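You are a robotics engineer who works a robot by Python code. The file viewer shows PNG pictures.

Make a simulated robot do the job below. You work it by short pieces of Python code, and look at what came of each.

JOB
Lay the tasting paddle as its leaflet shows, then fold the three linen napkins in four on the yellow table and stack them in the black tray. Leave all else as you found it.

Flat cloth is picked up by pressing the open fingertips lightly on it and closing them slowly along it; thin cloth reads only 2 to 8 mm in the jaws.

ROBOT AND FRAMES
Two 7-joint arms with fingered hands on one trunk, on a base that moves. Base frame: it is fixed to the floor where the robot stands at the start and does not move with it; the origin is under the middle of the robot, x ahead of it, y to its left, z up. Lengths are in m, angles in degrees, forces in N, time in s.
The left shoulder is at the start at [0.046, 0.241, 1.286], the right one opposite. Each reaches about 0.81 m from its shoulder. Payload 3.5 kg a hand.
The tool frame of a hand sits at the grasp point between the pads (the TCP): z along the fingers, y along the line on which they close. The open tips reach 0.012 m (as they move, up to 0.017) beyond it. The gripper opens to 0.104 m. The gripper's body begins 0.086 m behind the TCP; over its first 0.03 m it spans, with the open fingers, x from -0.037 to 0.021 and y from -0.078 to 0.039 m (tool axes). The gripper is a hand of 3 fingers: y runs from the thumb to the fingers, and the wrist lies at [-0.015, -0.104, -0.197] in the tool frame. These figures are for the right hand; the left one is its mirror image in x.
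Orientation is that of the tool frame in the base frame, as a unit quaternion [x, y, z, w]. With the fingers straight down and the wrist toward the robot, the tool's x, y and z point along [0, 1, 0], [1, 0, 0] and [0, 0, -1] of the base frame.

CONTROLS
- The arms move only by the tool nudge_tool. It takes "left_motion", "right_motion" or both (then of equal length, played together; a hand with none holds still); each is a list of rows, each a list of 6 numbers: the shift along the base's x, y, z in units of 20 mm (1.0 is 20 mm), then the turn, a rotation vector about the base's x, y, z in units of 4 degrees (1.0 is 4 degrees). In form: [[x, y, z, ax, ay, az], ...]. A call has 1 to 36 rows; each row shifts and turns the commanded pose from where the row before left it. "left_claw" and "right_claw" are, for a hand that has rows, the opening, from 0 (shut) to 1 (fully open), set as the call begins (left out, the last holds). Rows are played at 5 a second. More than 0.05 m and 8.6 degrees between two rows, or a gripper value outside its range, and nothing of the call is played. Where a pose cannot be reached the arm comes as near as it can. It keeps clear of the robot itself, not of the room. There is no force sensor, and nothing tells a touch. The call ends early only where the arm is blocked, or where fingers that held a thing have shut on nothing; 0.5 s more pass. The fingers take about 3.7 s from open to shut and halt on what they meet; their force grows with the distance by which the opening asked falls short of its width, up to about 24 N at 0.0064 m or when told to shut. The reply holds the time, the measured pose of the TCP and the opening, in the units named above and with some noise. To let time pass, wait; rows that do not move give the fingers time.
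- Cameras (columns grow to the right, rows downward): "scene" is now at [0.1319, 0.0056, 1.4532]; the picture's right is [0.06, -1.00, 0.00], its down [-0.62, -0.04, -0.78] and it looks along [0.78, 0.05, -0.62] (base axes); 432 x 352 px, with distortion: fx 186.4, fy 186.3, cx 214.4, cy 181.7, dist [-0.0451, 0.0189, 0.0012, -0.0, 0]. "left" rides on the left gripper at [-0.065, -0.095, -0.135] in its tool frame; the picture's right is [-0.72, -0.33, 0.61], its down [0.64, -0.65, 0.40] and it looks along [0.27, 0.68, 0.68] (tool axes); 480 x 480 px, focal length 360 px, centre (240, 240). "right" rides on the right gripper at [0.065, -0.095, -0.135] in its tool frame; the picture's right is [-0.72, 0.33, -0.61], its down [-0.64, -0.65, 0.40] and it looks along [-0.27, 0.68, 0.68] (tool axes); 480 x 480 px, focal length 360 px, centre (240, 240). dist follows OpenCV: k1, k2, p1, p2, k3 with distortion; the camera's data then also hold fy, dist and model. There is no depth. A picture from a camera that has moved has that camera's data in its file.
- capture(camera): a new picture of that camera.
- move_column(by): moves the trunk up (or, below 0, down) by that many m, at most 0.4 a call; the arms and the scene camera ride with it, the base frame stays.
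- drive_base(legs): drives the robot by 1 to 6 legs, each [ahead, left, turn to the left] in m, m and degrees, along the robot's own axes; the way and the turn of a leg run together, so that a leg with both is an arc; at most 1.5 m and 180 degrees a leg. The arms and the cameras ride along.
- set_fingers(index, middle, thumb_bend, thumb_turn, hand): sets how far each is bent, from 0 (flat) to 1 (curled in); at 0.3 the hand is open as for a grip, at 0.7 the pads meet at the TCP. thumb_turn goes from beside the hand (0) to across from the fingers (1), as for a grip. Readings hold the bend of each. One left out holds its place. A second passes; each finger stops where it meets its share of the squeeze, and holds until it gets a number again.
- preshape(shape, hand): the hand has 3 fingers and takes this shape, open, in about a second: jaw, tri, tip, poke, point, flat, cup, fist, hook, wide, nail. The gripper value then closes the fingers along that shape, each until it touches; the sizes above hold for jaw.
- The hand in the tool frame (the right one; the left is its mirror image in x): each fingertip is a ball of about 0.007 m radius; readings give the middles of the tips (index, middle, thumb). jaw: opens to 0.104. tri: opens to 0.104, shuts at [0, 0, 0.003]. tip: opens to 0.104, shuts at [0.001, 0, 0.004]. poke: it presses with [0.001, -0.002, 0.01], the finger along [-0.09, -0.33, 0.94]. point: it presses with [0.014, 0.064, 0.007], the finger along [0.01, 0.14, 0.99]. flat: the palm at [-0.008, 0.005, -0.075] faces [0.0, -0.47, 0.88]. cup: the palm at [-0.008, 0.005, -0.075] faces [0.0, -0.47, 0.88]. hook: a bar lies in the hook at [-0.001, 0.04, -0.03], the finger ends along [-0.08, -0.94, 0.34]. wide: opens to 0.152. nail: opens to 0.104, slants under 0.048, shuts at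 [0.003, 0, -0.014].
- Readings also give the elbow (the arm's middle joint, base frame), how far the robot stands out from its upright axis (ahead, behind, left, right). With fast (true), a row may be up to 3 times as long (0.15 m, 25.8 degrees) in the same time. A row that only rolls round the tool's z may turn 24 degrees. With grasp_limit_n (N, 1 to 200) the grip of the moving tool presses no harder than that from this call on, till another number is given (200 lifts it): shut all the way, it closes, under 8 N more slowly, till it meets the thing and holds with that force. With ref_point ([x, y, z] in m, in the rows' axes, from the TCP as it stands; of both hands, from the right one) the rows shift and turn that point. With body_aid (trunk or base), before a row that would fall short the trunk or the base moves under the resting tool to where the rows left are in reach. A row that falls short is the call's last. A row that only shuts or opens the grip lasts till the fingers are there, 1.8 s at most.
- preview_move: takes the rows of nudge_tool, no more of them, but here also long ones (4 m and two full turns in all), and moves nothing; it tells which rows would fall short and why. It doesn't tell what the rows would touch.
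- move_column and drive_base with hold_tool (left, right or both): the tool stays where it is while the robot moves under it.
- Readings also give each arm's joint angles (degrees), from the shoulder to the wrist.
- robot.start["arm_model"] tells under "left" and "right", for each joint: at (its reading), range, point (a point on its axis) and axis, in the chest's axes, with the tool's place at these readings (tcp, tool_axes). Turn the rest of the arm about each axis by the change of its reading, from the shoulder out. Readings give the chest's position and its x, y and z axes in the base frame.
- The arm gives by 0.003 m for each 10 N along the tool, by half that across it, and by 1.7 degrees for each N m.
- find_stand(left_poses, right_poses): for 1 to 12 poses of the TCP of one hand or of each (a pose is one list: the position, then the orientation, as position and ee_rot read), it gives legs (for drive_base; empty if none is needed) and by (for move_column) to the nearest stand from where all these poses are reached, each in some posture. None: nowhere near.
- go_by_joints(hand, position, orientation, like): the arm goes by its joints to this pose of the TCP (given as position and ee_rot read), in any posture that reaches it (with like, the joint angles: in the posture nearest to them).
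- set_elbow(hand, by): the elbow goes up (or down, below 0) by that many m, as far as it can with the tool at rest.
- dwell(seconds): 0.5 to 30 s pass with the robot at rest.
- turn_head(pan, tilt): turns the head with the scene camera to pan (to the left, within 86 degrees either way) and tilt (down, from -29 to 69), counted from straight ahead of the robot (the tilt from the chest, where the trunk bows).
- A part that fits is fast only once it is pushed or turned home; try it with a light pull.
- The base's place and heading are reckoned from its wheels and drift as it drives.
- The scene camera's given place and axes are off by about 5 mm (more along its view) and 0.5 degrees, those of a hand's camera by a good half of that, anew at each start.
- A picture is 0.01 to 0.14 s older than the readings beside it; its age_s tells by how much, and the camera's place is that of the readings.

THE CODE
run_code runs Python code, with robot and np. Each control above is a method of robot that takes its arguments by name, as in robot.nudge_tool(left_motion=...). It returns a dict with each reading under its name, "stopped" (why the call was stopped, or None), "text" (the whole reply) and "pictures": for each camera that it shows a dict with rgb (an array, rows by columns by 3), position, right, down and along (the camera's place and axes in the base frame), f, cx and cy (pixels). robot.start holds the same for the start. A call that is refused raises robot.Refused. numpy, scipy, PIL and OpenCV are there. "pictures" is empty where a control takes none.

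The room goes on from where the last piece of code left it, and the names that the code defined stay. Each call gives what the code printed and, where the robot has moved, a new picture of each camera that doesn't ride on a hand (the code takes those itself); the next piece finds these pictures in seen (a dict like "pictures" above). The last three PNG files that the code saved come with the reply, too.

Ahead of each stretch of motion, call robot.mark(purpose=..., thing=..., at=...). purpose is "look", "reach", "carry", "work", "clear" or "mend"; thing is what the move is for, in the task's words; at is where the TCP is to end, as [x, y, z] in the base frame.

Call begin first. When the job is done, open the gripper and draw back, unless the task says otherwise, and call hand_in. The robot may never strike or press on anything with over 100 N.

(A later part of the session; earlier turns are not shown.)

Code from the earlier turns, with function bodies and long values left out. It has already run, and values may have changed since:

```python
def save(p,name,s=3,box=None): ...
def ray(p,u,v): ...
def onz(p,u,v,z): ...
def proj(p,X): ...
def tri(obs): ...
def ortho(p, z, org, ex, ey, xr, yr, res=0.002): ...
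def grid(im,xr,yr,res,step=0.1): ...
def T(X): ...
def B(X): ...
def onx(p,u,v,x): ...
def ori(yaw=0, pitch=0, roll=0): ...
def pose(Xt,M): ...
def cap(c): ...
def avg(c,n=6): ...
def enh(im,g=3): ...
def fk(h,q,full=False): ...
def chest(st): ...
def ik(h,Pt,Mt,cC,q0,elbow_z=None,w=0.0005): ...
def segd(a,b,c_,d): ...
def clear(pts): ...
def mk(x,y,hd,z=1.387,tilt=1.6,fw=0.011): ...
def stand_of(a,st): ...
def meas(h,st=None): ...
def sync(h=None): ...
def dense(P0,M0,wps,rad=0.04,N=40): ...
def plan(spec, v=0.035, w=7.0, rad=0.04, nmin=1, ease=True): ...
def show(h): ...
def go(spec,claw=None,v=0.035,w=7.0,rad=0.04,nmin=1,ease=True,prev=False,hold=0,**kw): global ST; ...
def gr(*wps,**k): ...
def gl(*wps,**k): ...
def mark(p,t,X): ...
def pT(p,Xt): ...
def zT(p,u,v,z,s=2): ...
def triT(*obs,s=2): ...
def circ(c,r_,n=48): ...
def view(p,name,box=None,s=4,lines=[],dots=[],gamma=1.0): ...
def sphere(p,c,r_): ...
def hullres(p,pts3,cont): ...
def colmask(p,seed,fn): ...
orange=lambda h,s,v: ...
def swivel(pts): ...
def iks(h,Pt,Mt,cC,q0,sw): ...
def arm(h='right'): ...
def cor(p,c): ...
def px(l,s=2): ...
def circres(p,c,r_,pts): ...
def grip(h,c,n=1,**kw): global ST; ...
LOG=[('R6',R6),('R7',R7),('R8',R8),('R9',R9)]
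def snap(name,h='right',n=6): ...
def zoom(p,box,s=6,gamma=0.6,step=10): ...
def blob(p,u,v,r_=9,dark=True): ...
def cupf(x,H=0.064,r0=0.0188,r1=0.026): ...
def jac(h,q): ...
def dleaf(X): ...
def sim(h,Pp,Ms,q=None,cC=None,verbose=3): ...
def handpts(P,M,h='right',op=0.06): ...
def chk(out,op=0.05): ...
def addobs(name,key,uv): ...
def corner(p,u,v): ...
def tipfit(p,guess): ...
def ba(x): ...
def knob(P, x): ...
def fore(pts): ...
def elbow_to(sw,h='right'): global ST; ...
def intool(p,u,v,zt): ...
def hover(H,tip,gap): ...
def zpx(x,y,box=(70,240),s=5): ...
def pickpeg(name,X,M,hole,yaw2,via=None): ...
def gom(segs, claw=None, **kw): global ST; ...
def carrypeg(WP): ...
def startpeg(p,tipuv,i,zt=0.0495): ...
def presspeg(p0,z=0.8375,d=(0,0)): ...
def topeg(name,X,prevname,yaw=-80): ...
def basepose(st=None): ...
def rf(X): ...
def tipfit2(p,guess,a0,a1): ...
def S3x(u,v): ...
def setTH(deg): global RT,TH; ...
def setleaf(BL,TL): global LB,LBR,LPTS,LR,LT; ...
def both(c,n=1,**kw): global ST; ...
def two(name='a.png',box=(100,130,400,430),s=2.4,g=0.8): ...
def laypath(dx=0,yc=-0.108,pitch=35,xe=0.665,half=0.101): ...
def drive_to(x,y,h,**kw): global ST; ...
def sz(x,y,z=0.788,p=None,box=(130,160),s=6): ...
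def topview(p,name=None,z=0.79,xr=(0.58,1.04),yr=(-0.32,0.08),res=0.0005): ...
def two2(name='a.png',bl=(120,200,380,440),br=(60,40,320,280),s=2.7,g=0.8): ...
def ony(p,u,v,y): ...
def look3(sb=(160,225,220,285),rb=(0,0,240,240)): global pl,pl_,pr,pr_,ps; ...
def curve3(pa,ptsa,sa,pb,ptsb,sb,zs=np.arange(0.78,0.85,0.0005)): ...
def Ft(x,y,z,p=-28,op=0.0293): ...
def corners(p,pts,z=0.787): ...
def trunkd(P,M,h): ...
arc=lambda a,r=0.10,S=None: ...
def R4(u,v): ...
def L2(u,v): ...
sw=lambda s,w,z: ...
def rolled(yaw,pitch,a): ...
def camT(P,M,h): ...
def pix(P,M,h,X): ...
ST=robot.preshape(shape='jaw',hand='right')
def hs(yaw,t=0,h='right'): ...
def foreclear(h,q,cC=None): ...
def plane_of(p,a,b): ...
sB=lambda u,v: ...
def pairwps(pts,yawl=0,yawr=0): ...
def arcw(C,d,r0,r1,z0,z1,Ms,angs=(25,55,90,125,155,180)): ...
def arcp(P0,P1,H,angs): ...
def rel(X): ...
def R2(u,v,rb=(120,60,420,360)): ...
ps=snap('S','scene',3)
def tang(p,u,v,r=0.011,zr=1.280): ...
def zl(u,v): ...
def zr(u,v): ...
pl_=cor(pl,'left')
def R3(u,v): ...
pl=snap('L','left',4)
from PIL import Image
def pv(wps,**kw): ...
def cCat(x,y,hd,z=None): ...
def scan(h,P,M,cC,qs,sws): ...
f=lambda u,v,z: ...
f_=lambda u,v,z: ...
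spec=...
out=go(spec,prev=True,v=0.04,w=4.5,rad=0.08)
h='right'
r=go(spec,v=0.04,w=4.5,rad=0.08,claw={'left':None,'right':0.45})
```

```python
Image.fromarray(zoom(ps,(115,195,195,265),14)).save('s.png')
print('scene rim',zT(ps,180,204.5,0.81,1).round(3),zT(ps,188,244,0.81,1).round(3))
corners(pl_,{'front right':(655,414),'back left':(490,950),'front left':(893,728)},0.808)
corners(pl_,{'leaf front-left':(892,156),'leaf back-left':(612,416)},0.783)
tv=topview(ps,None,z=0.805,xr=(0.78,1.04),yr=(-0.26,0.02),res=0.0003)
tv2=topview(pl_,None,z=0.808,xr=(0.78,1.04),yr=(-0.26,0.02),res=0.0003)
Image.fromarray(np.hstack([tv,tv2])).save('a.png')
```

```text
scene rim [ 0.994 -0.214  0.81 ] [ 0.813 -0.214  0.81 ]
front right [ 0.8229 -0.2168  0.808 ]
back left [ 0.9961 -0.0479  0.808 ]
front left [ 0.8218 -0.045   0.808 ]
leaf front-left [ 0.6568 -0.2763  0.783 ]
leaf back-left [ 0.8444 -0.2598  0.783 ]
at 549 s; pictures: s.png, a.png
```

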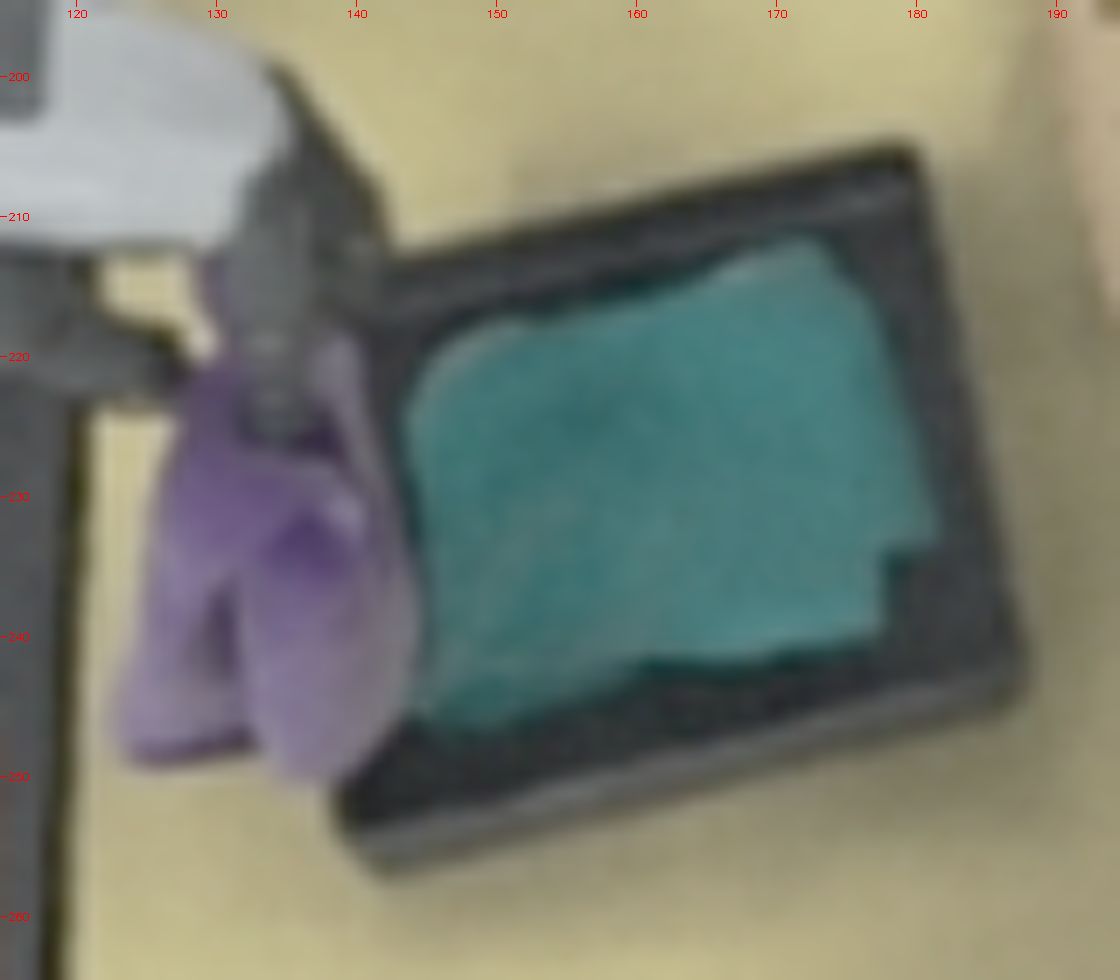

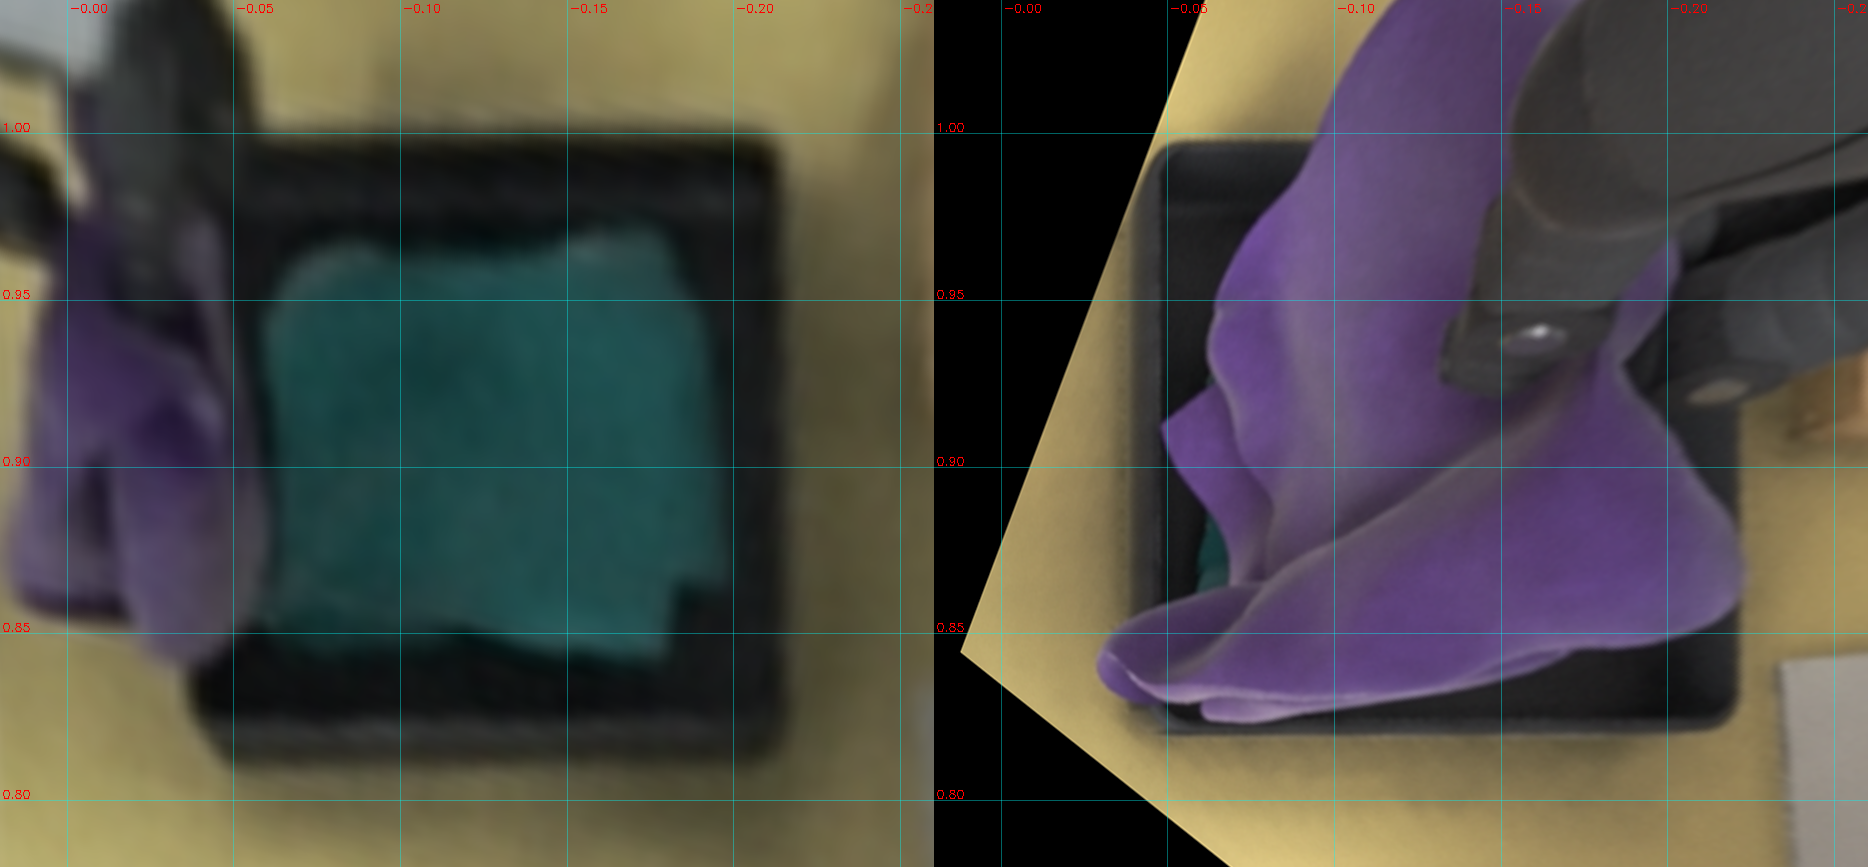

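```python
for nm,a_,b_ in [('top tube',(124,248.5),(870,805)),('bottom tube',(136.5,250),(850,695)),('spine front',(137.5,230),(605,458))]:
    X,e=tri([(ps,*a_),(pl_,*L2(*b_))]); print(nm,T(X).round(3),e)
print(meas('left')[0])
for z in (0.83,0.84,0.85,0.86): print(z, zT(pl_,663,850,z).round(3), zT(pl_,550,855,z).round(3))
# previous left views give a stereo pair only if the cloth moved relative to the hand; use earlier right view
print([n for n,p in LOG[-12:]])
```

```text
top tube [ 0.829 -0.013  0.872] [0.0033, 0.0033]
bottom tube [ 0.822 -0.045  0.85 ] [0.0011, 0.0011]
spine front [ 0.828 -0.079  0.955] [0.0024, 0.0024]
[ 0.8685 -0.0682  0.9447]
0.83 [ 0.902 -0.041  0.83 ] [ 0.944 -0.058  0.83 ]
0.84 [ 0.898 -0.038  0.84 ] [ 0.938 -0.055  0.84 ]
0.85 [ 0.894 -0.035  0.85 ] [ 0.932 -0.051  0.85 ]
0.86 [ 0.89  -0.032  0.86 ] [ 0.926 -0.047  0.86 ]
['R', 'L', 'R', 'S', 'L', 'R', 'S', 'L', 'R', 'S', 'L', 'R']
at 549 s; pictures: none, as the robot has not moved
```

```python
tx=0.907
A=lambda *a: np.array(a,float)
r=gom([({'left':[(A(tx,-0.066,0.925),ori(-90,4)),(A(tx,-0.072,0.912),ori(-90,4))]},dict(v=0.02,w=4,rad=0.015)),
       ({'left':[(A(tx,-0.085,0.898),ori(-90,5)),(A(tx,-0.115,0.874),ori(-90,6))]},dict(v=0.011,w=4,rad=0.015,ease=False))])
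look3(sb=(115,195,195,265),rb=(0,0,480,480))
```

```text
left P [ 0.9069 -0.1153  0.8739] yaw/pitch/roll [-90.3   5.8  -0.1] err [-0.1 -0.3 -0.1] mm 0.3 w 0.0 elb [0.672 0.13  1.077] q [  27.   31.  -24.   79. -105.   72.  113.] chest z 1.3098
at 552 s; pictures: scene, s.png, a.png
```

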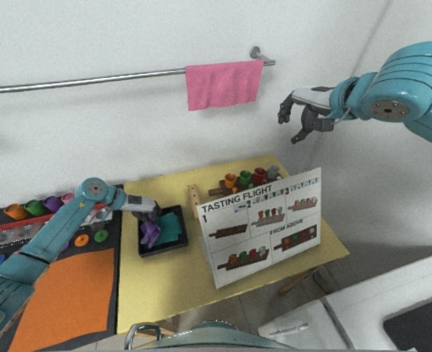

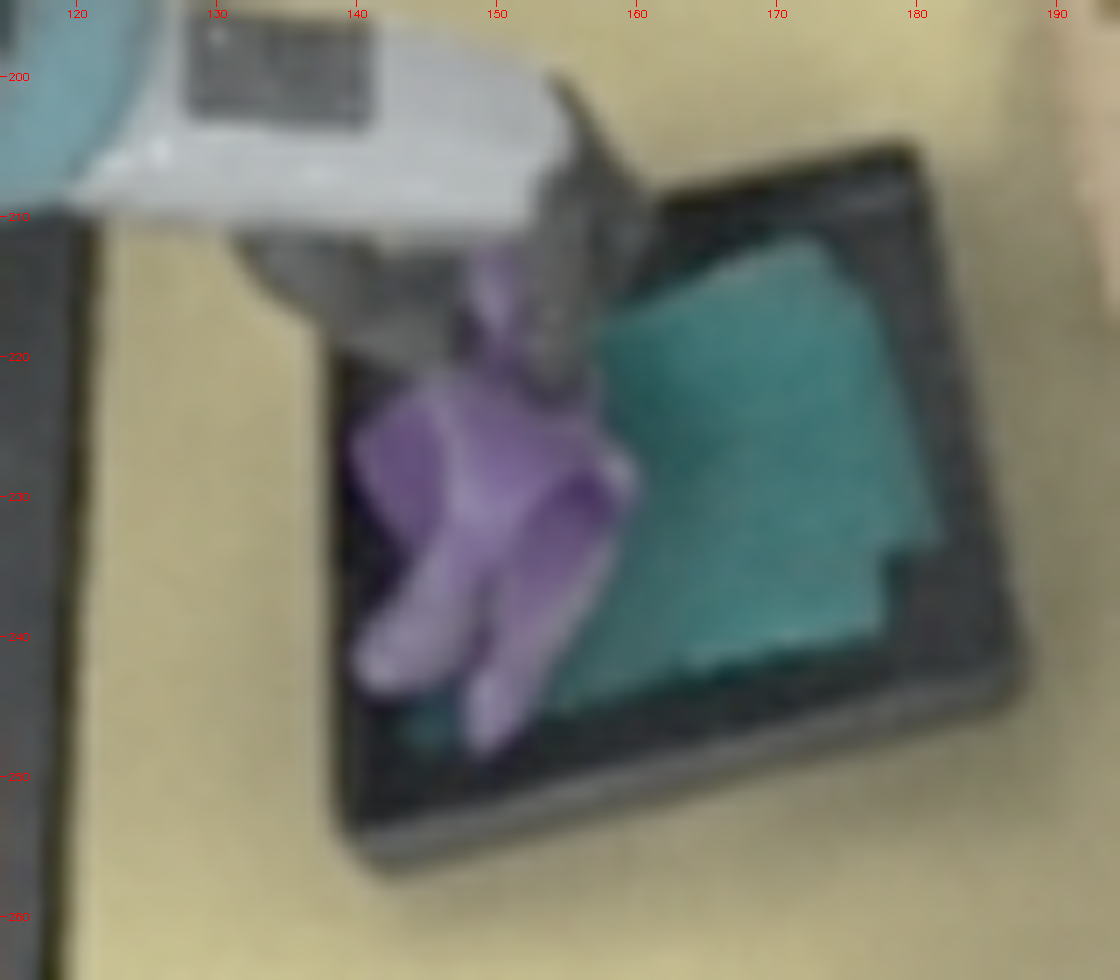

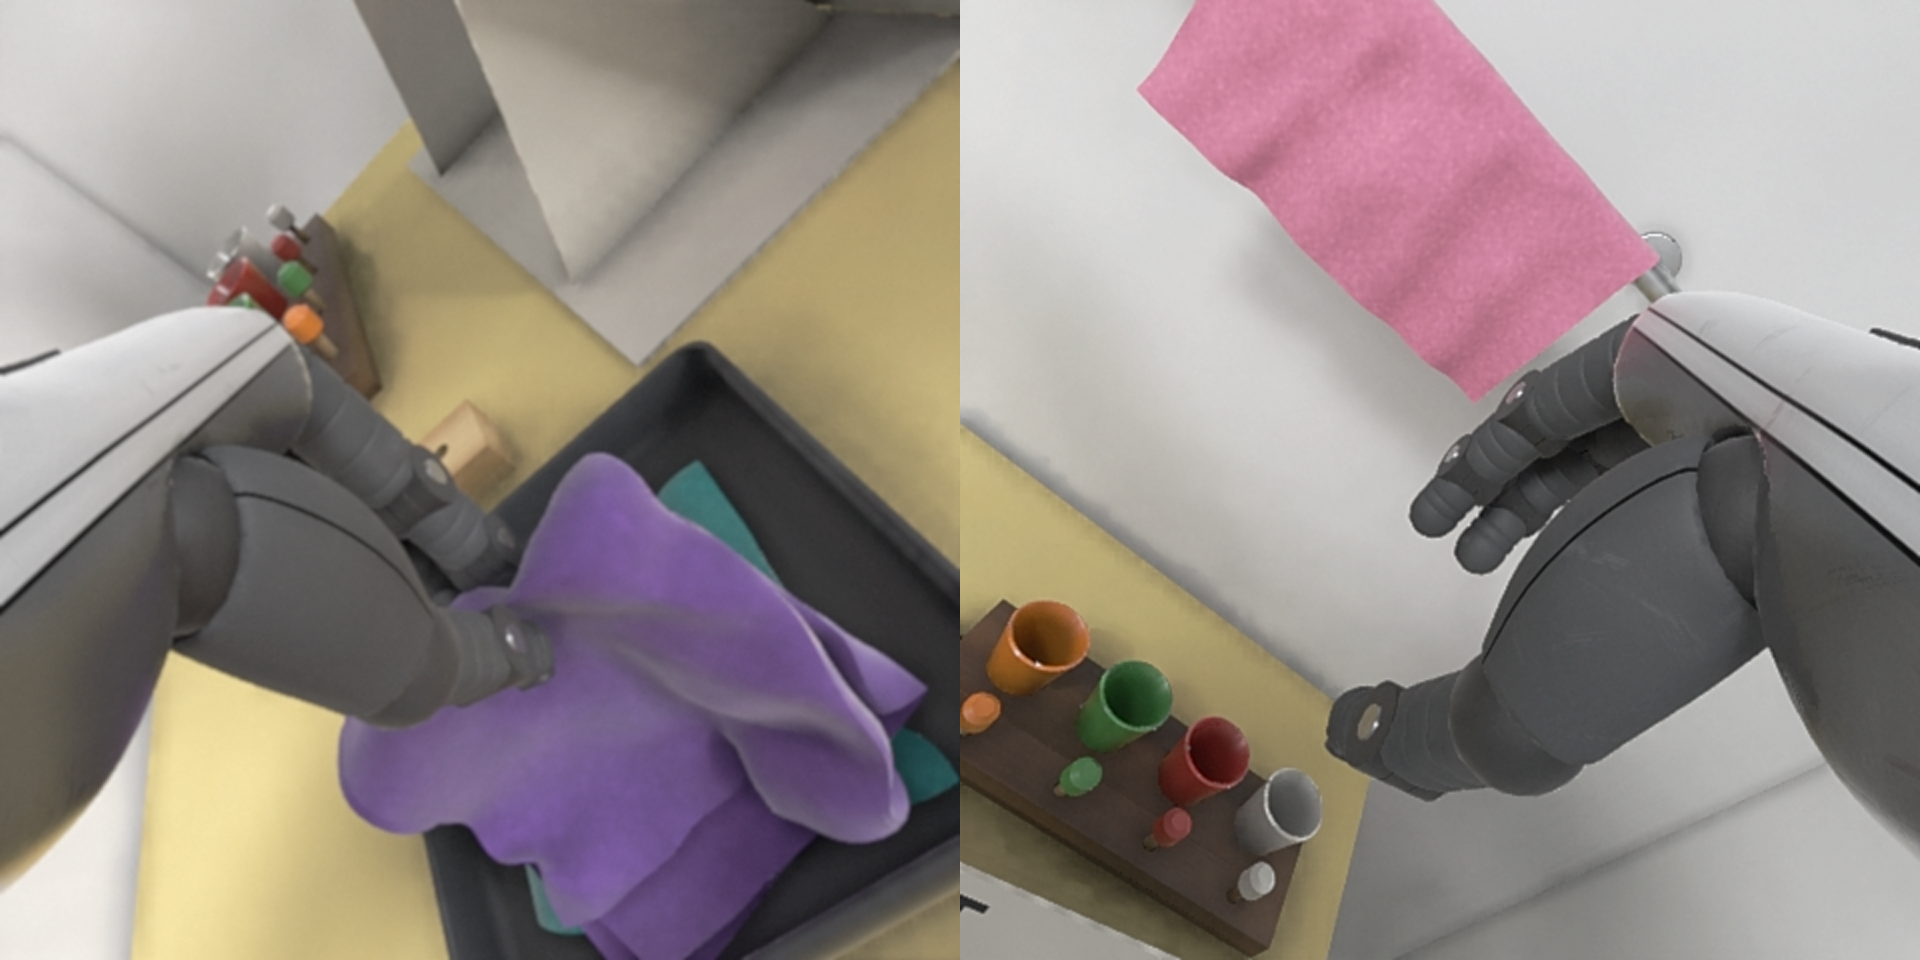

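```python
r=go({'left':[(A(tx,-0.142,0.852),ori(-90,8)),(A(tx,-0.158,0.835),ori(-90,10)),(A(tx,-0.164,0.826),ori(-90,11))]},v=0.011,w=4,rad=0.015)
look3(sb=(115,195,195,265),rb=(0,0,480,480))
```

```text
left P [ 0.9067 -0.1648  0.8261] yaw/pitch/roll [-90.2  10.9   0.1] err [-0.3 -0.8  0.1] mm 0.3 w 0.0 elb [0.673 0.086 1.063] q [  28.   23.  -25.   65. -103.   65.  102.] chest z 1.3098
at 554 s; pictures: scene, s.png, a.png
```

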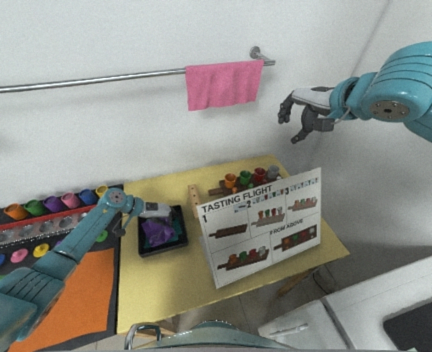

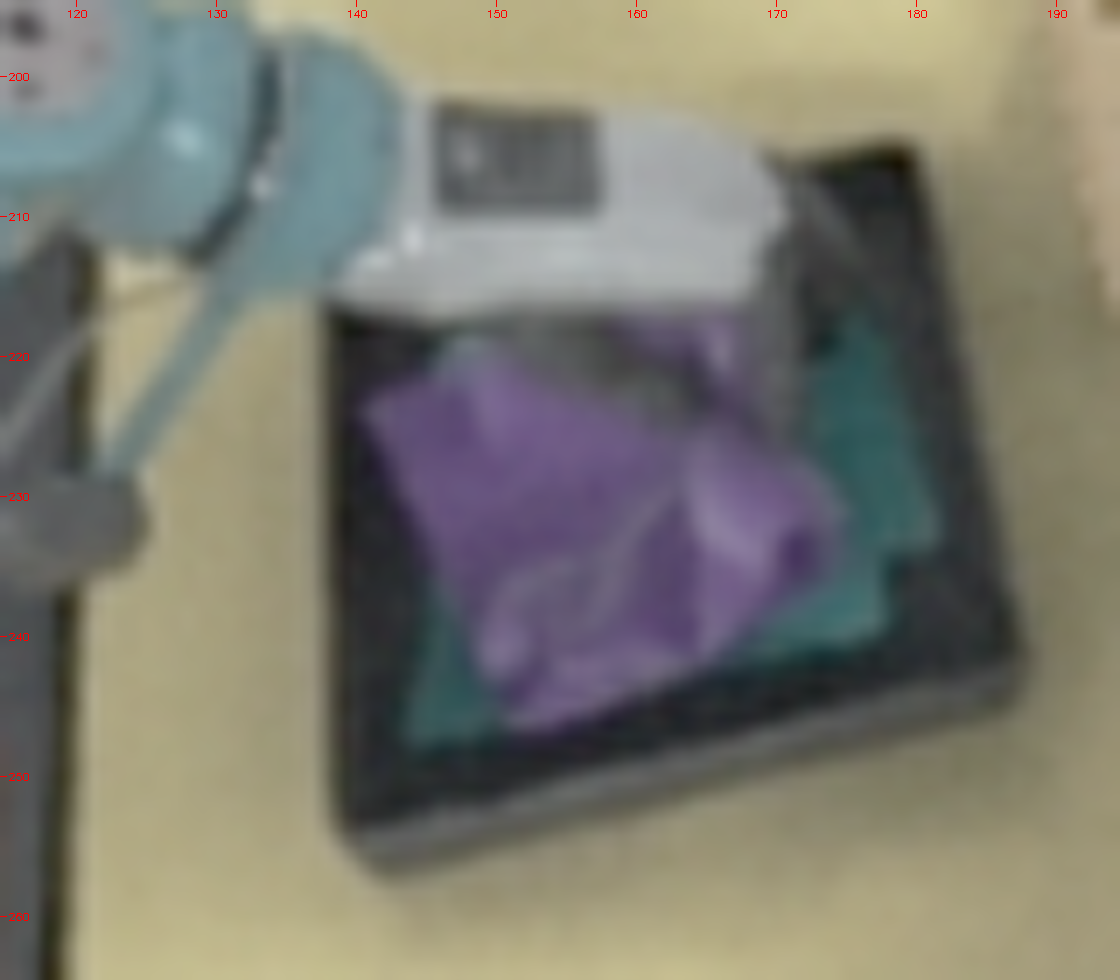

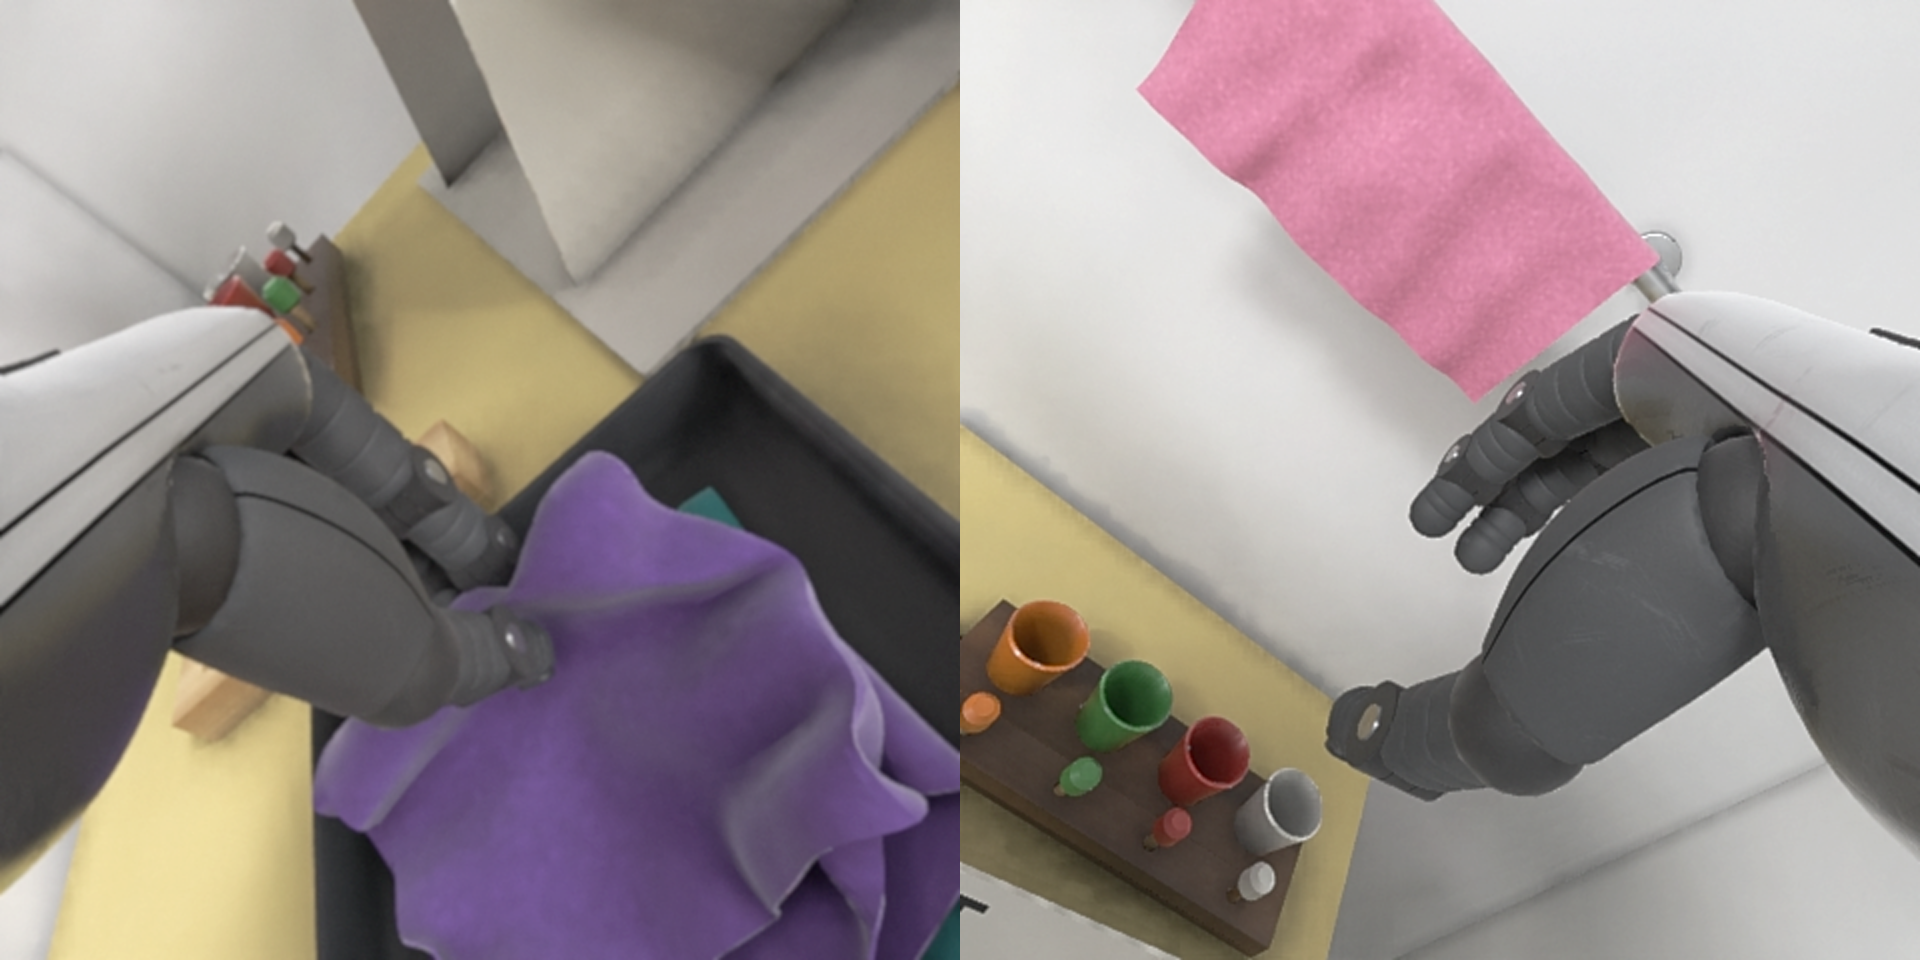

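```python
def tops(z=0.812,g=0.7,xr=(0.80,1.02),yr=(-0.24,-0.02),res=0.00025,cams=None):
    ims=[]
    for p in (cams or [ps,pl_]):
        q=dict(p); q['rgb']=(255*(p['rgb']/255.)**g).astype(np.uint8)
        ims.append(topview(q,None,z=z,xr=xr,yr=yr,res=res))
    Image.fromarray(np.hstack(ims)).save('t.png')
tops()
```

```text
at 554 s; pictures: t.png
```

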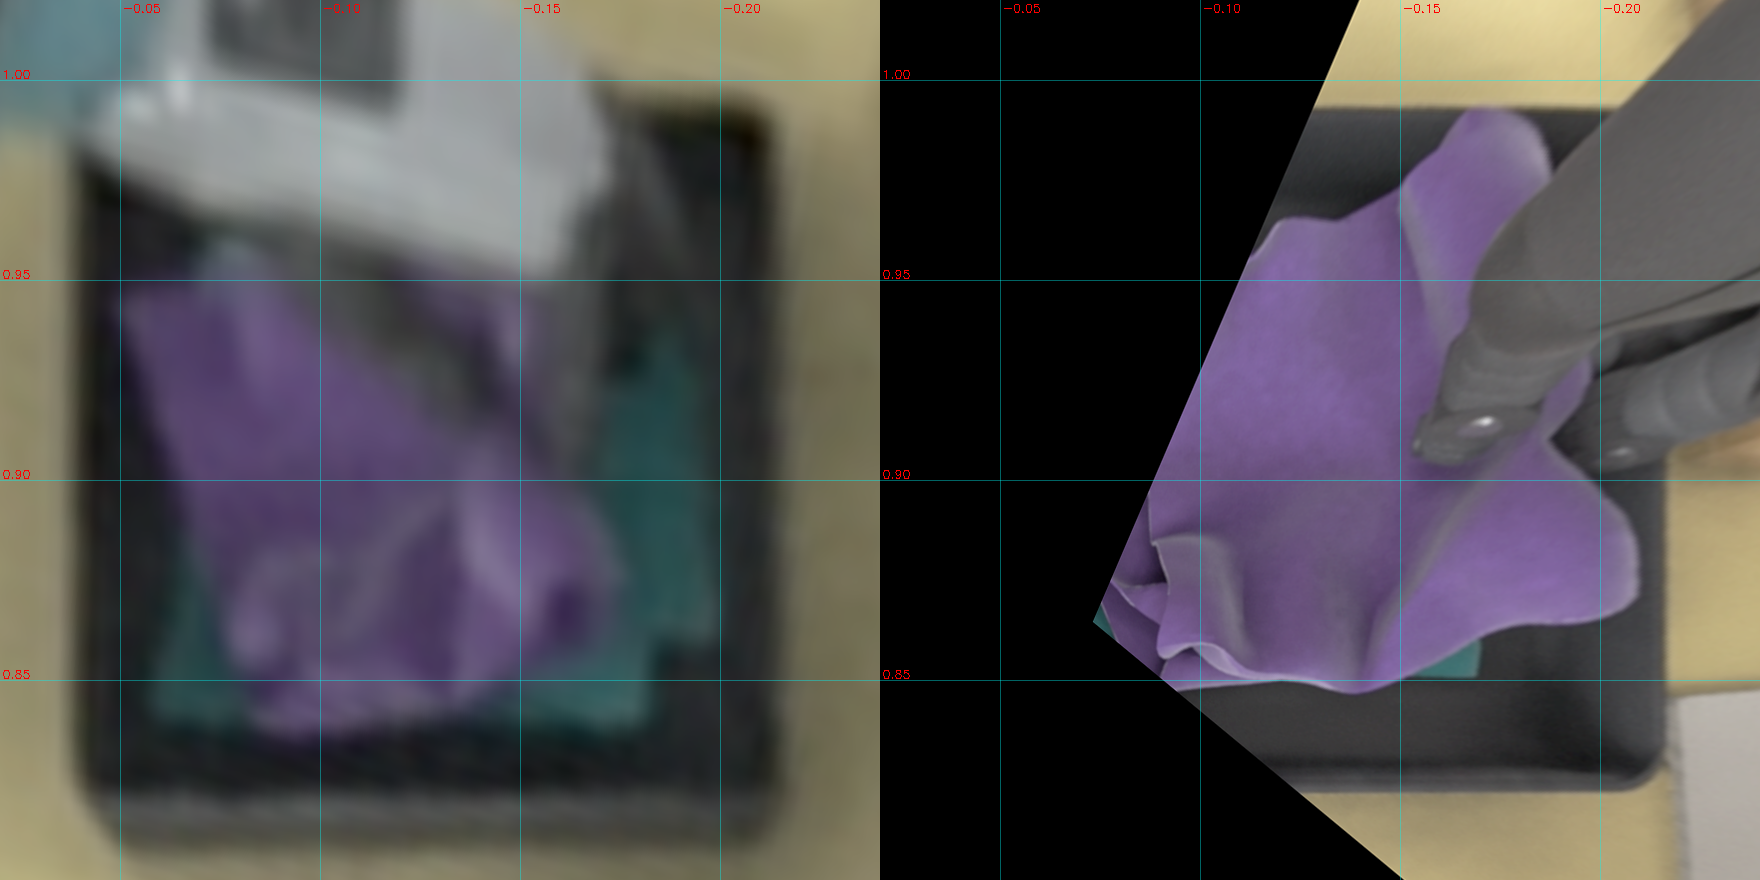

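```python
mark('clear','purple napkin',(0.90,-0.15,0.95))
r=gom([({'left':[(A(tx,-0.184,0.829),ori(-90,11))]},dict(v=0.0028,ease=False)),
       ({'left':[(A(tx,-0.190,0.85),ori(-90,10)),(A(tx,-0.185,0.89),ori(-88,7)),(A(0.895,-0.15,0.945),ori(-80,3))]},dict(v=0.02,w=4,rad=0.02))],claw=0.42)
look3(sb=(115,195,195,265),rb=(0,0,480,480)); tops()
```

```text
left P [ 0.8947 -0.1508  0.9445] yaw/pitch/roll [-80.1   3.   -0.2] err [-0.3 -0.8 -0.5] mm 0.3 w 0.0429 elb [0.673 0.132 1.08 ] q [  27.   32.  -24.   98. -116.   75.  141.] chest z 1.3103
at 557 s; pictures: scene, s.png, a.png, t.png
```

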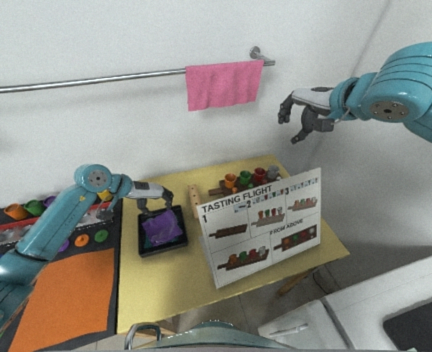

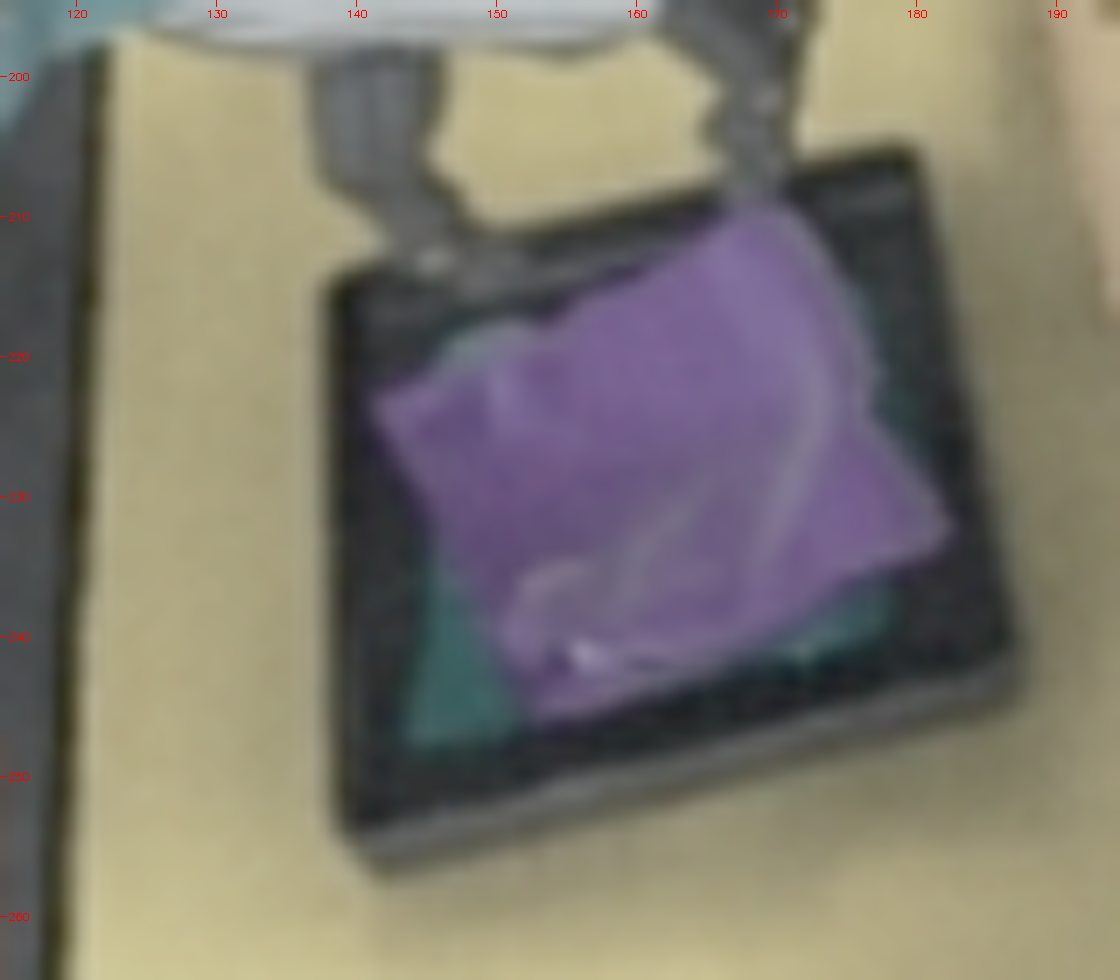

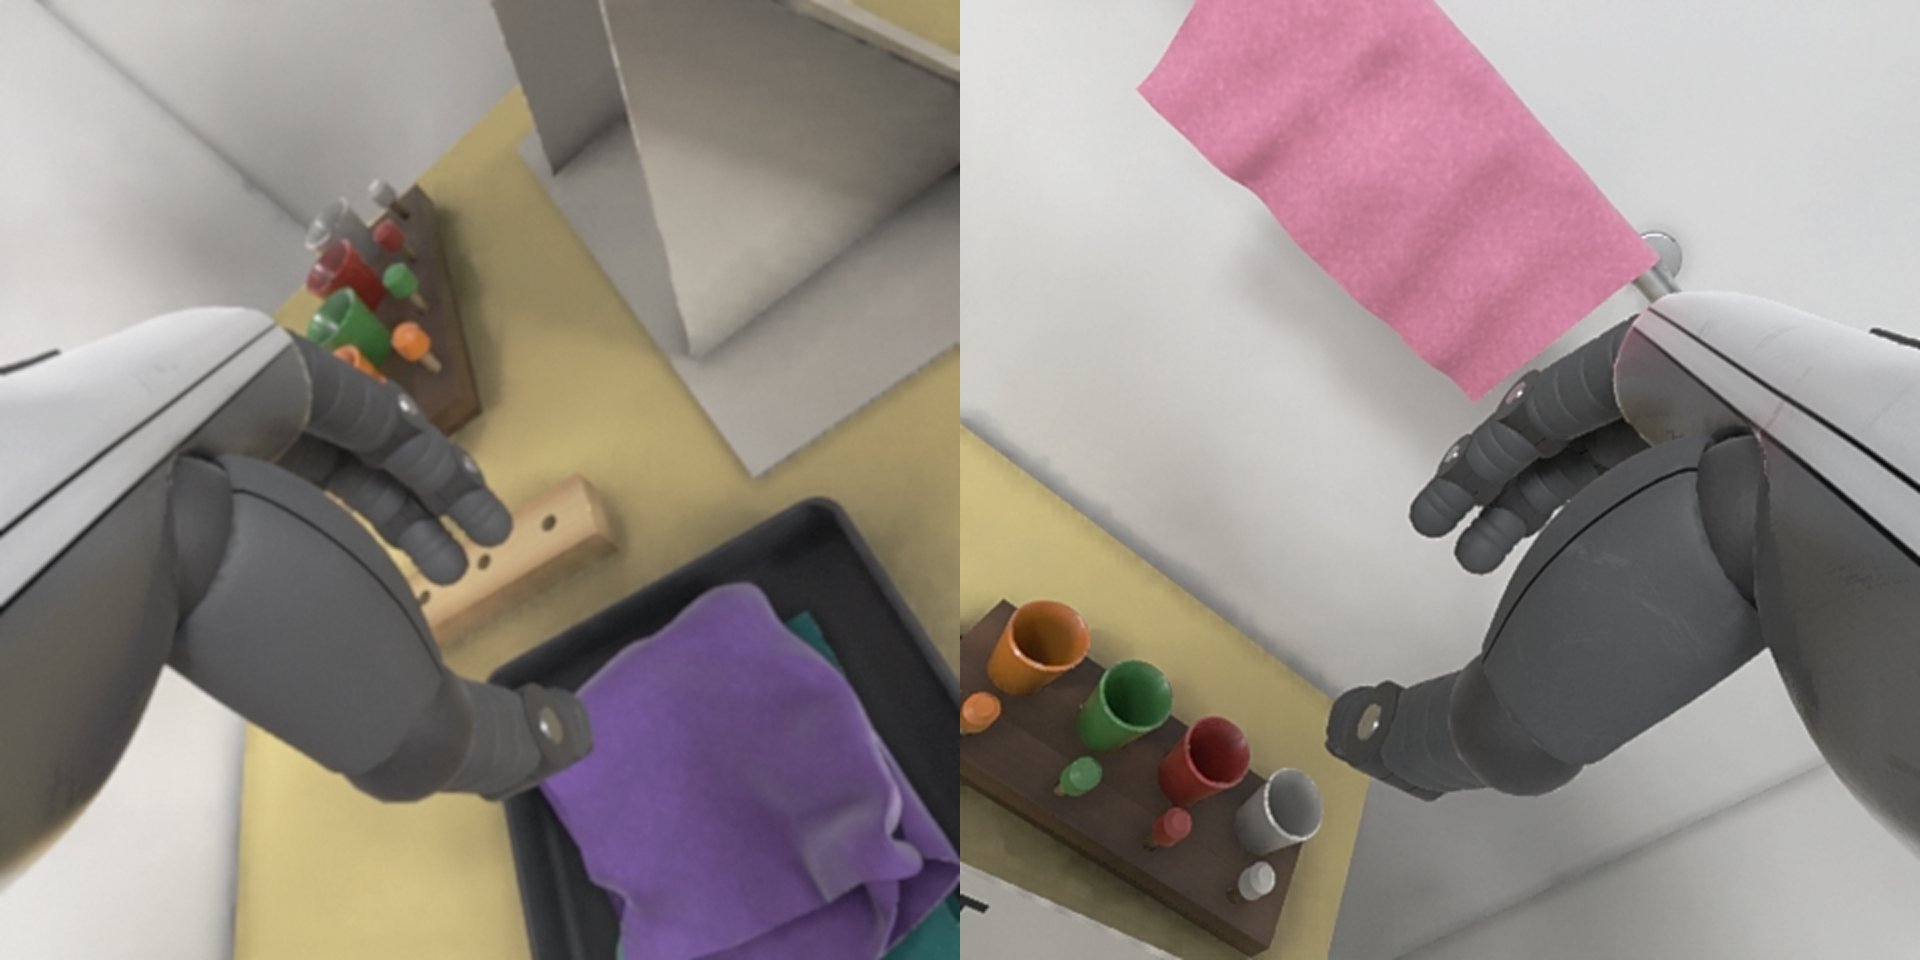

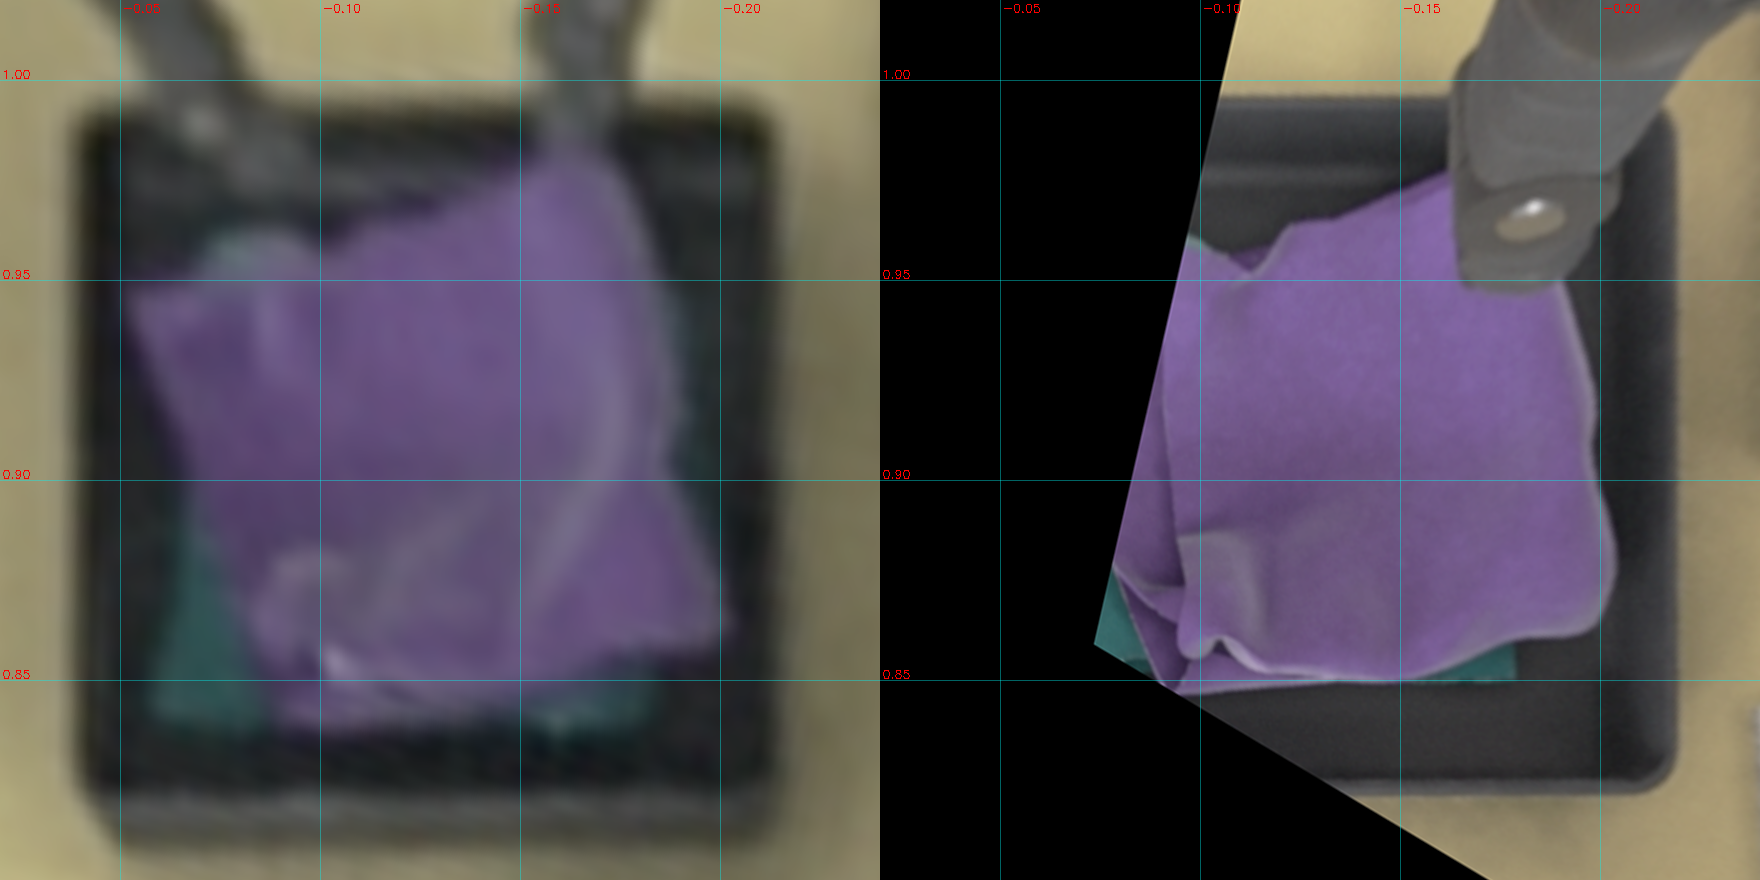

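```python
mark('clear','purple napkin',(0.885,-0.06,0.95))
pl_a,pl_a_=pl,pl_
r=go({'left':[(A(0.885,-0.06,0.95),ori(-76,0))]},v=0.03,w=4)
look3(sb=(115,195,195,265),rb=(0,0,480,480)); tops()
Image.fromarray(view(pl,None,(200,200,480,480),4,gamma=0.7)).save('a.png')
```

```text
left P [ 0.8844 -0.0605  0.9502] yaw/pitch/roll [-76.   -0.1   0. ] err [-0.6 -0.5  0.2] mm 0.1 w 0.0429 elb [0.643 0.195 1.099] q [  18.   43.  -15.  104. -110.   75.  141.] chest z 1.3103
at 559 s; pictures: scene, s.png, t.png, a.png
```

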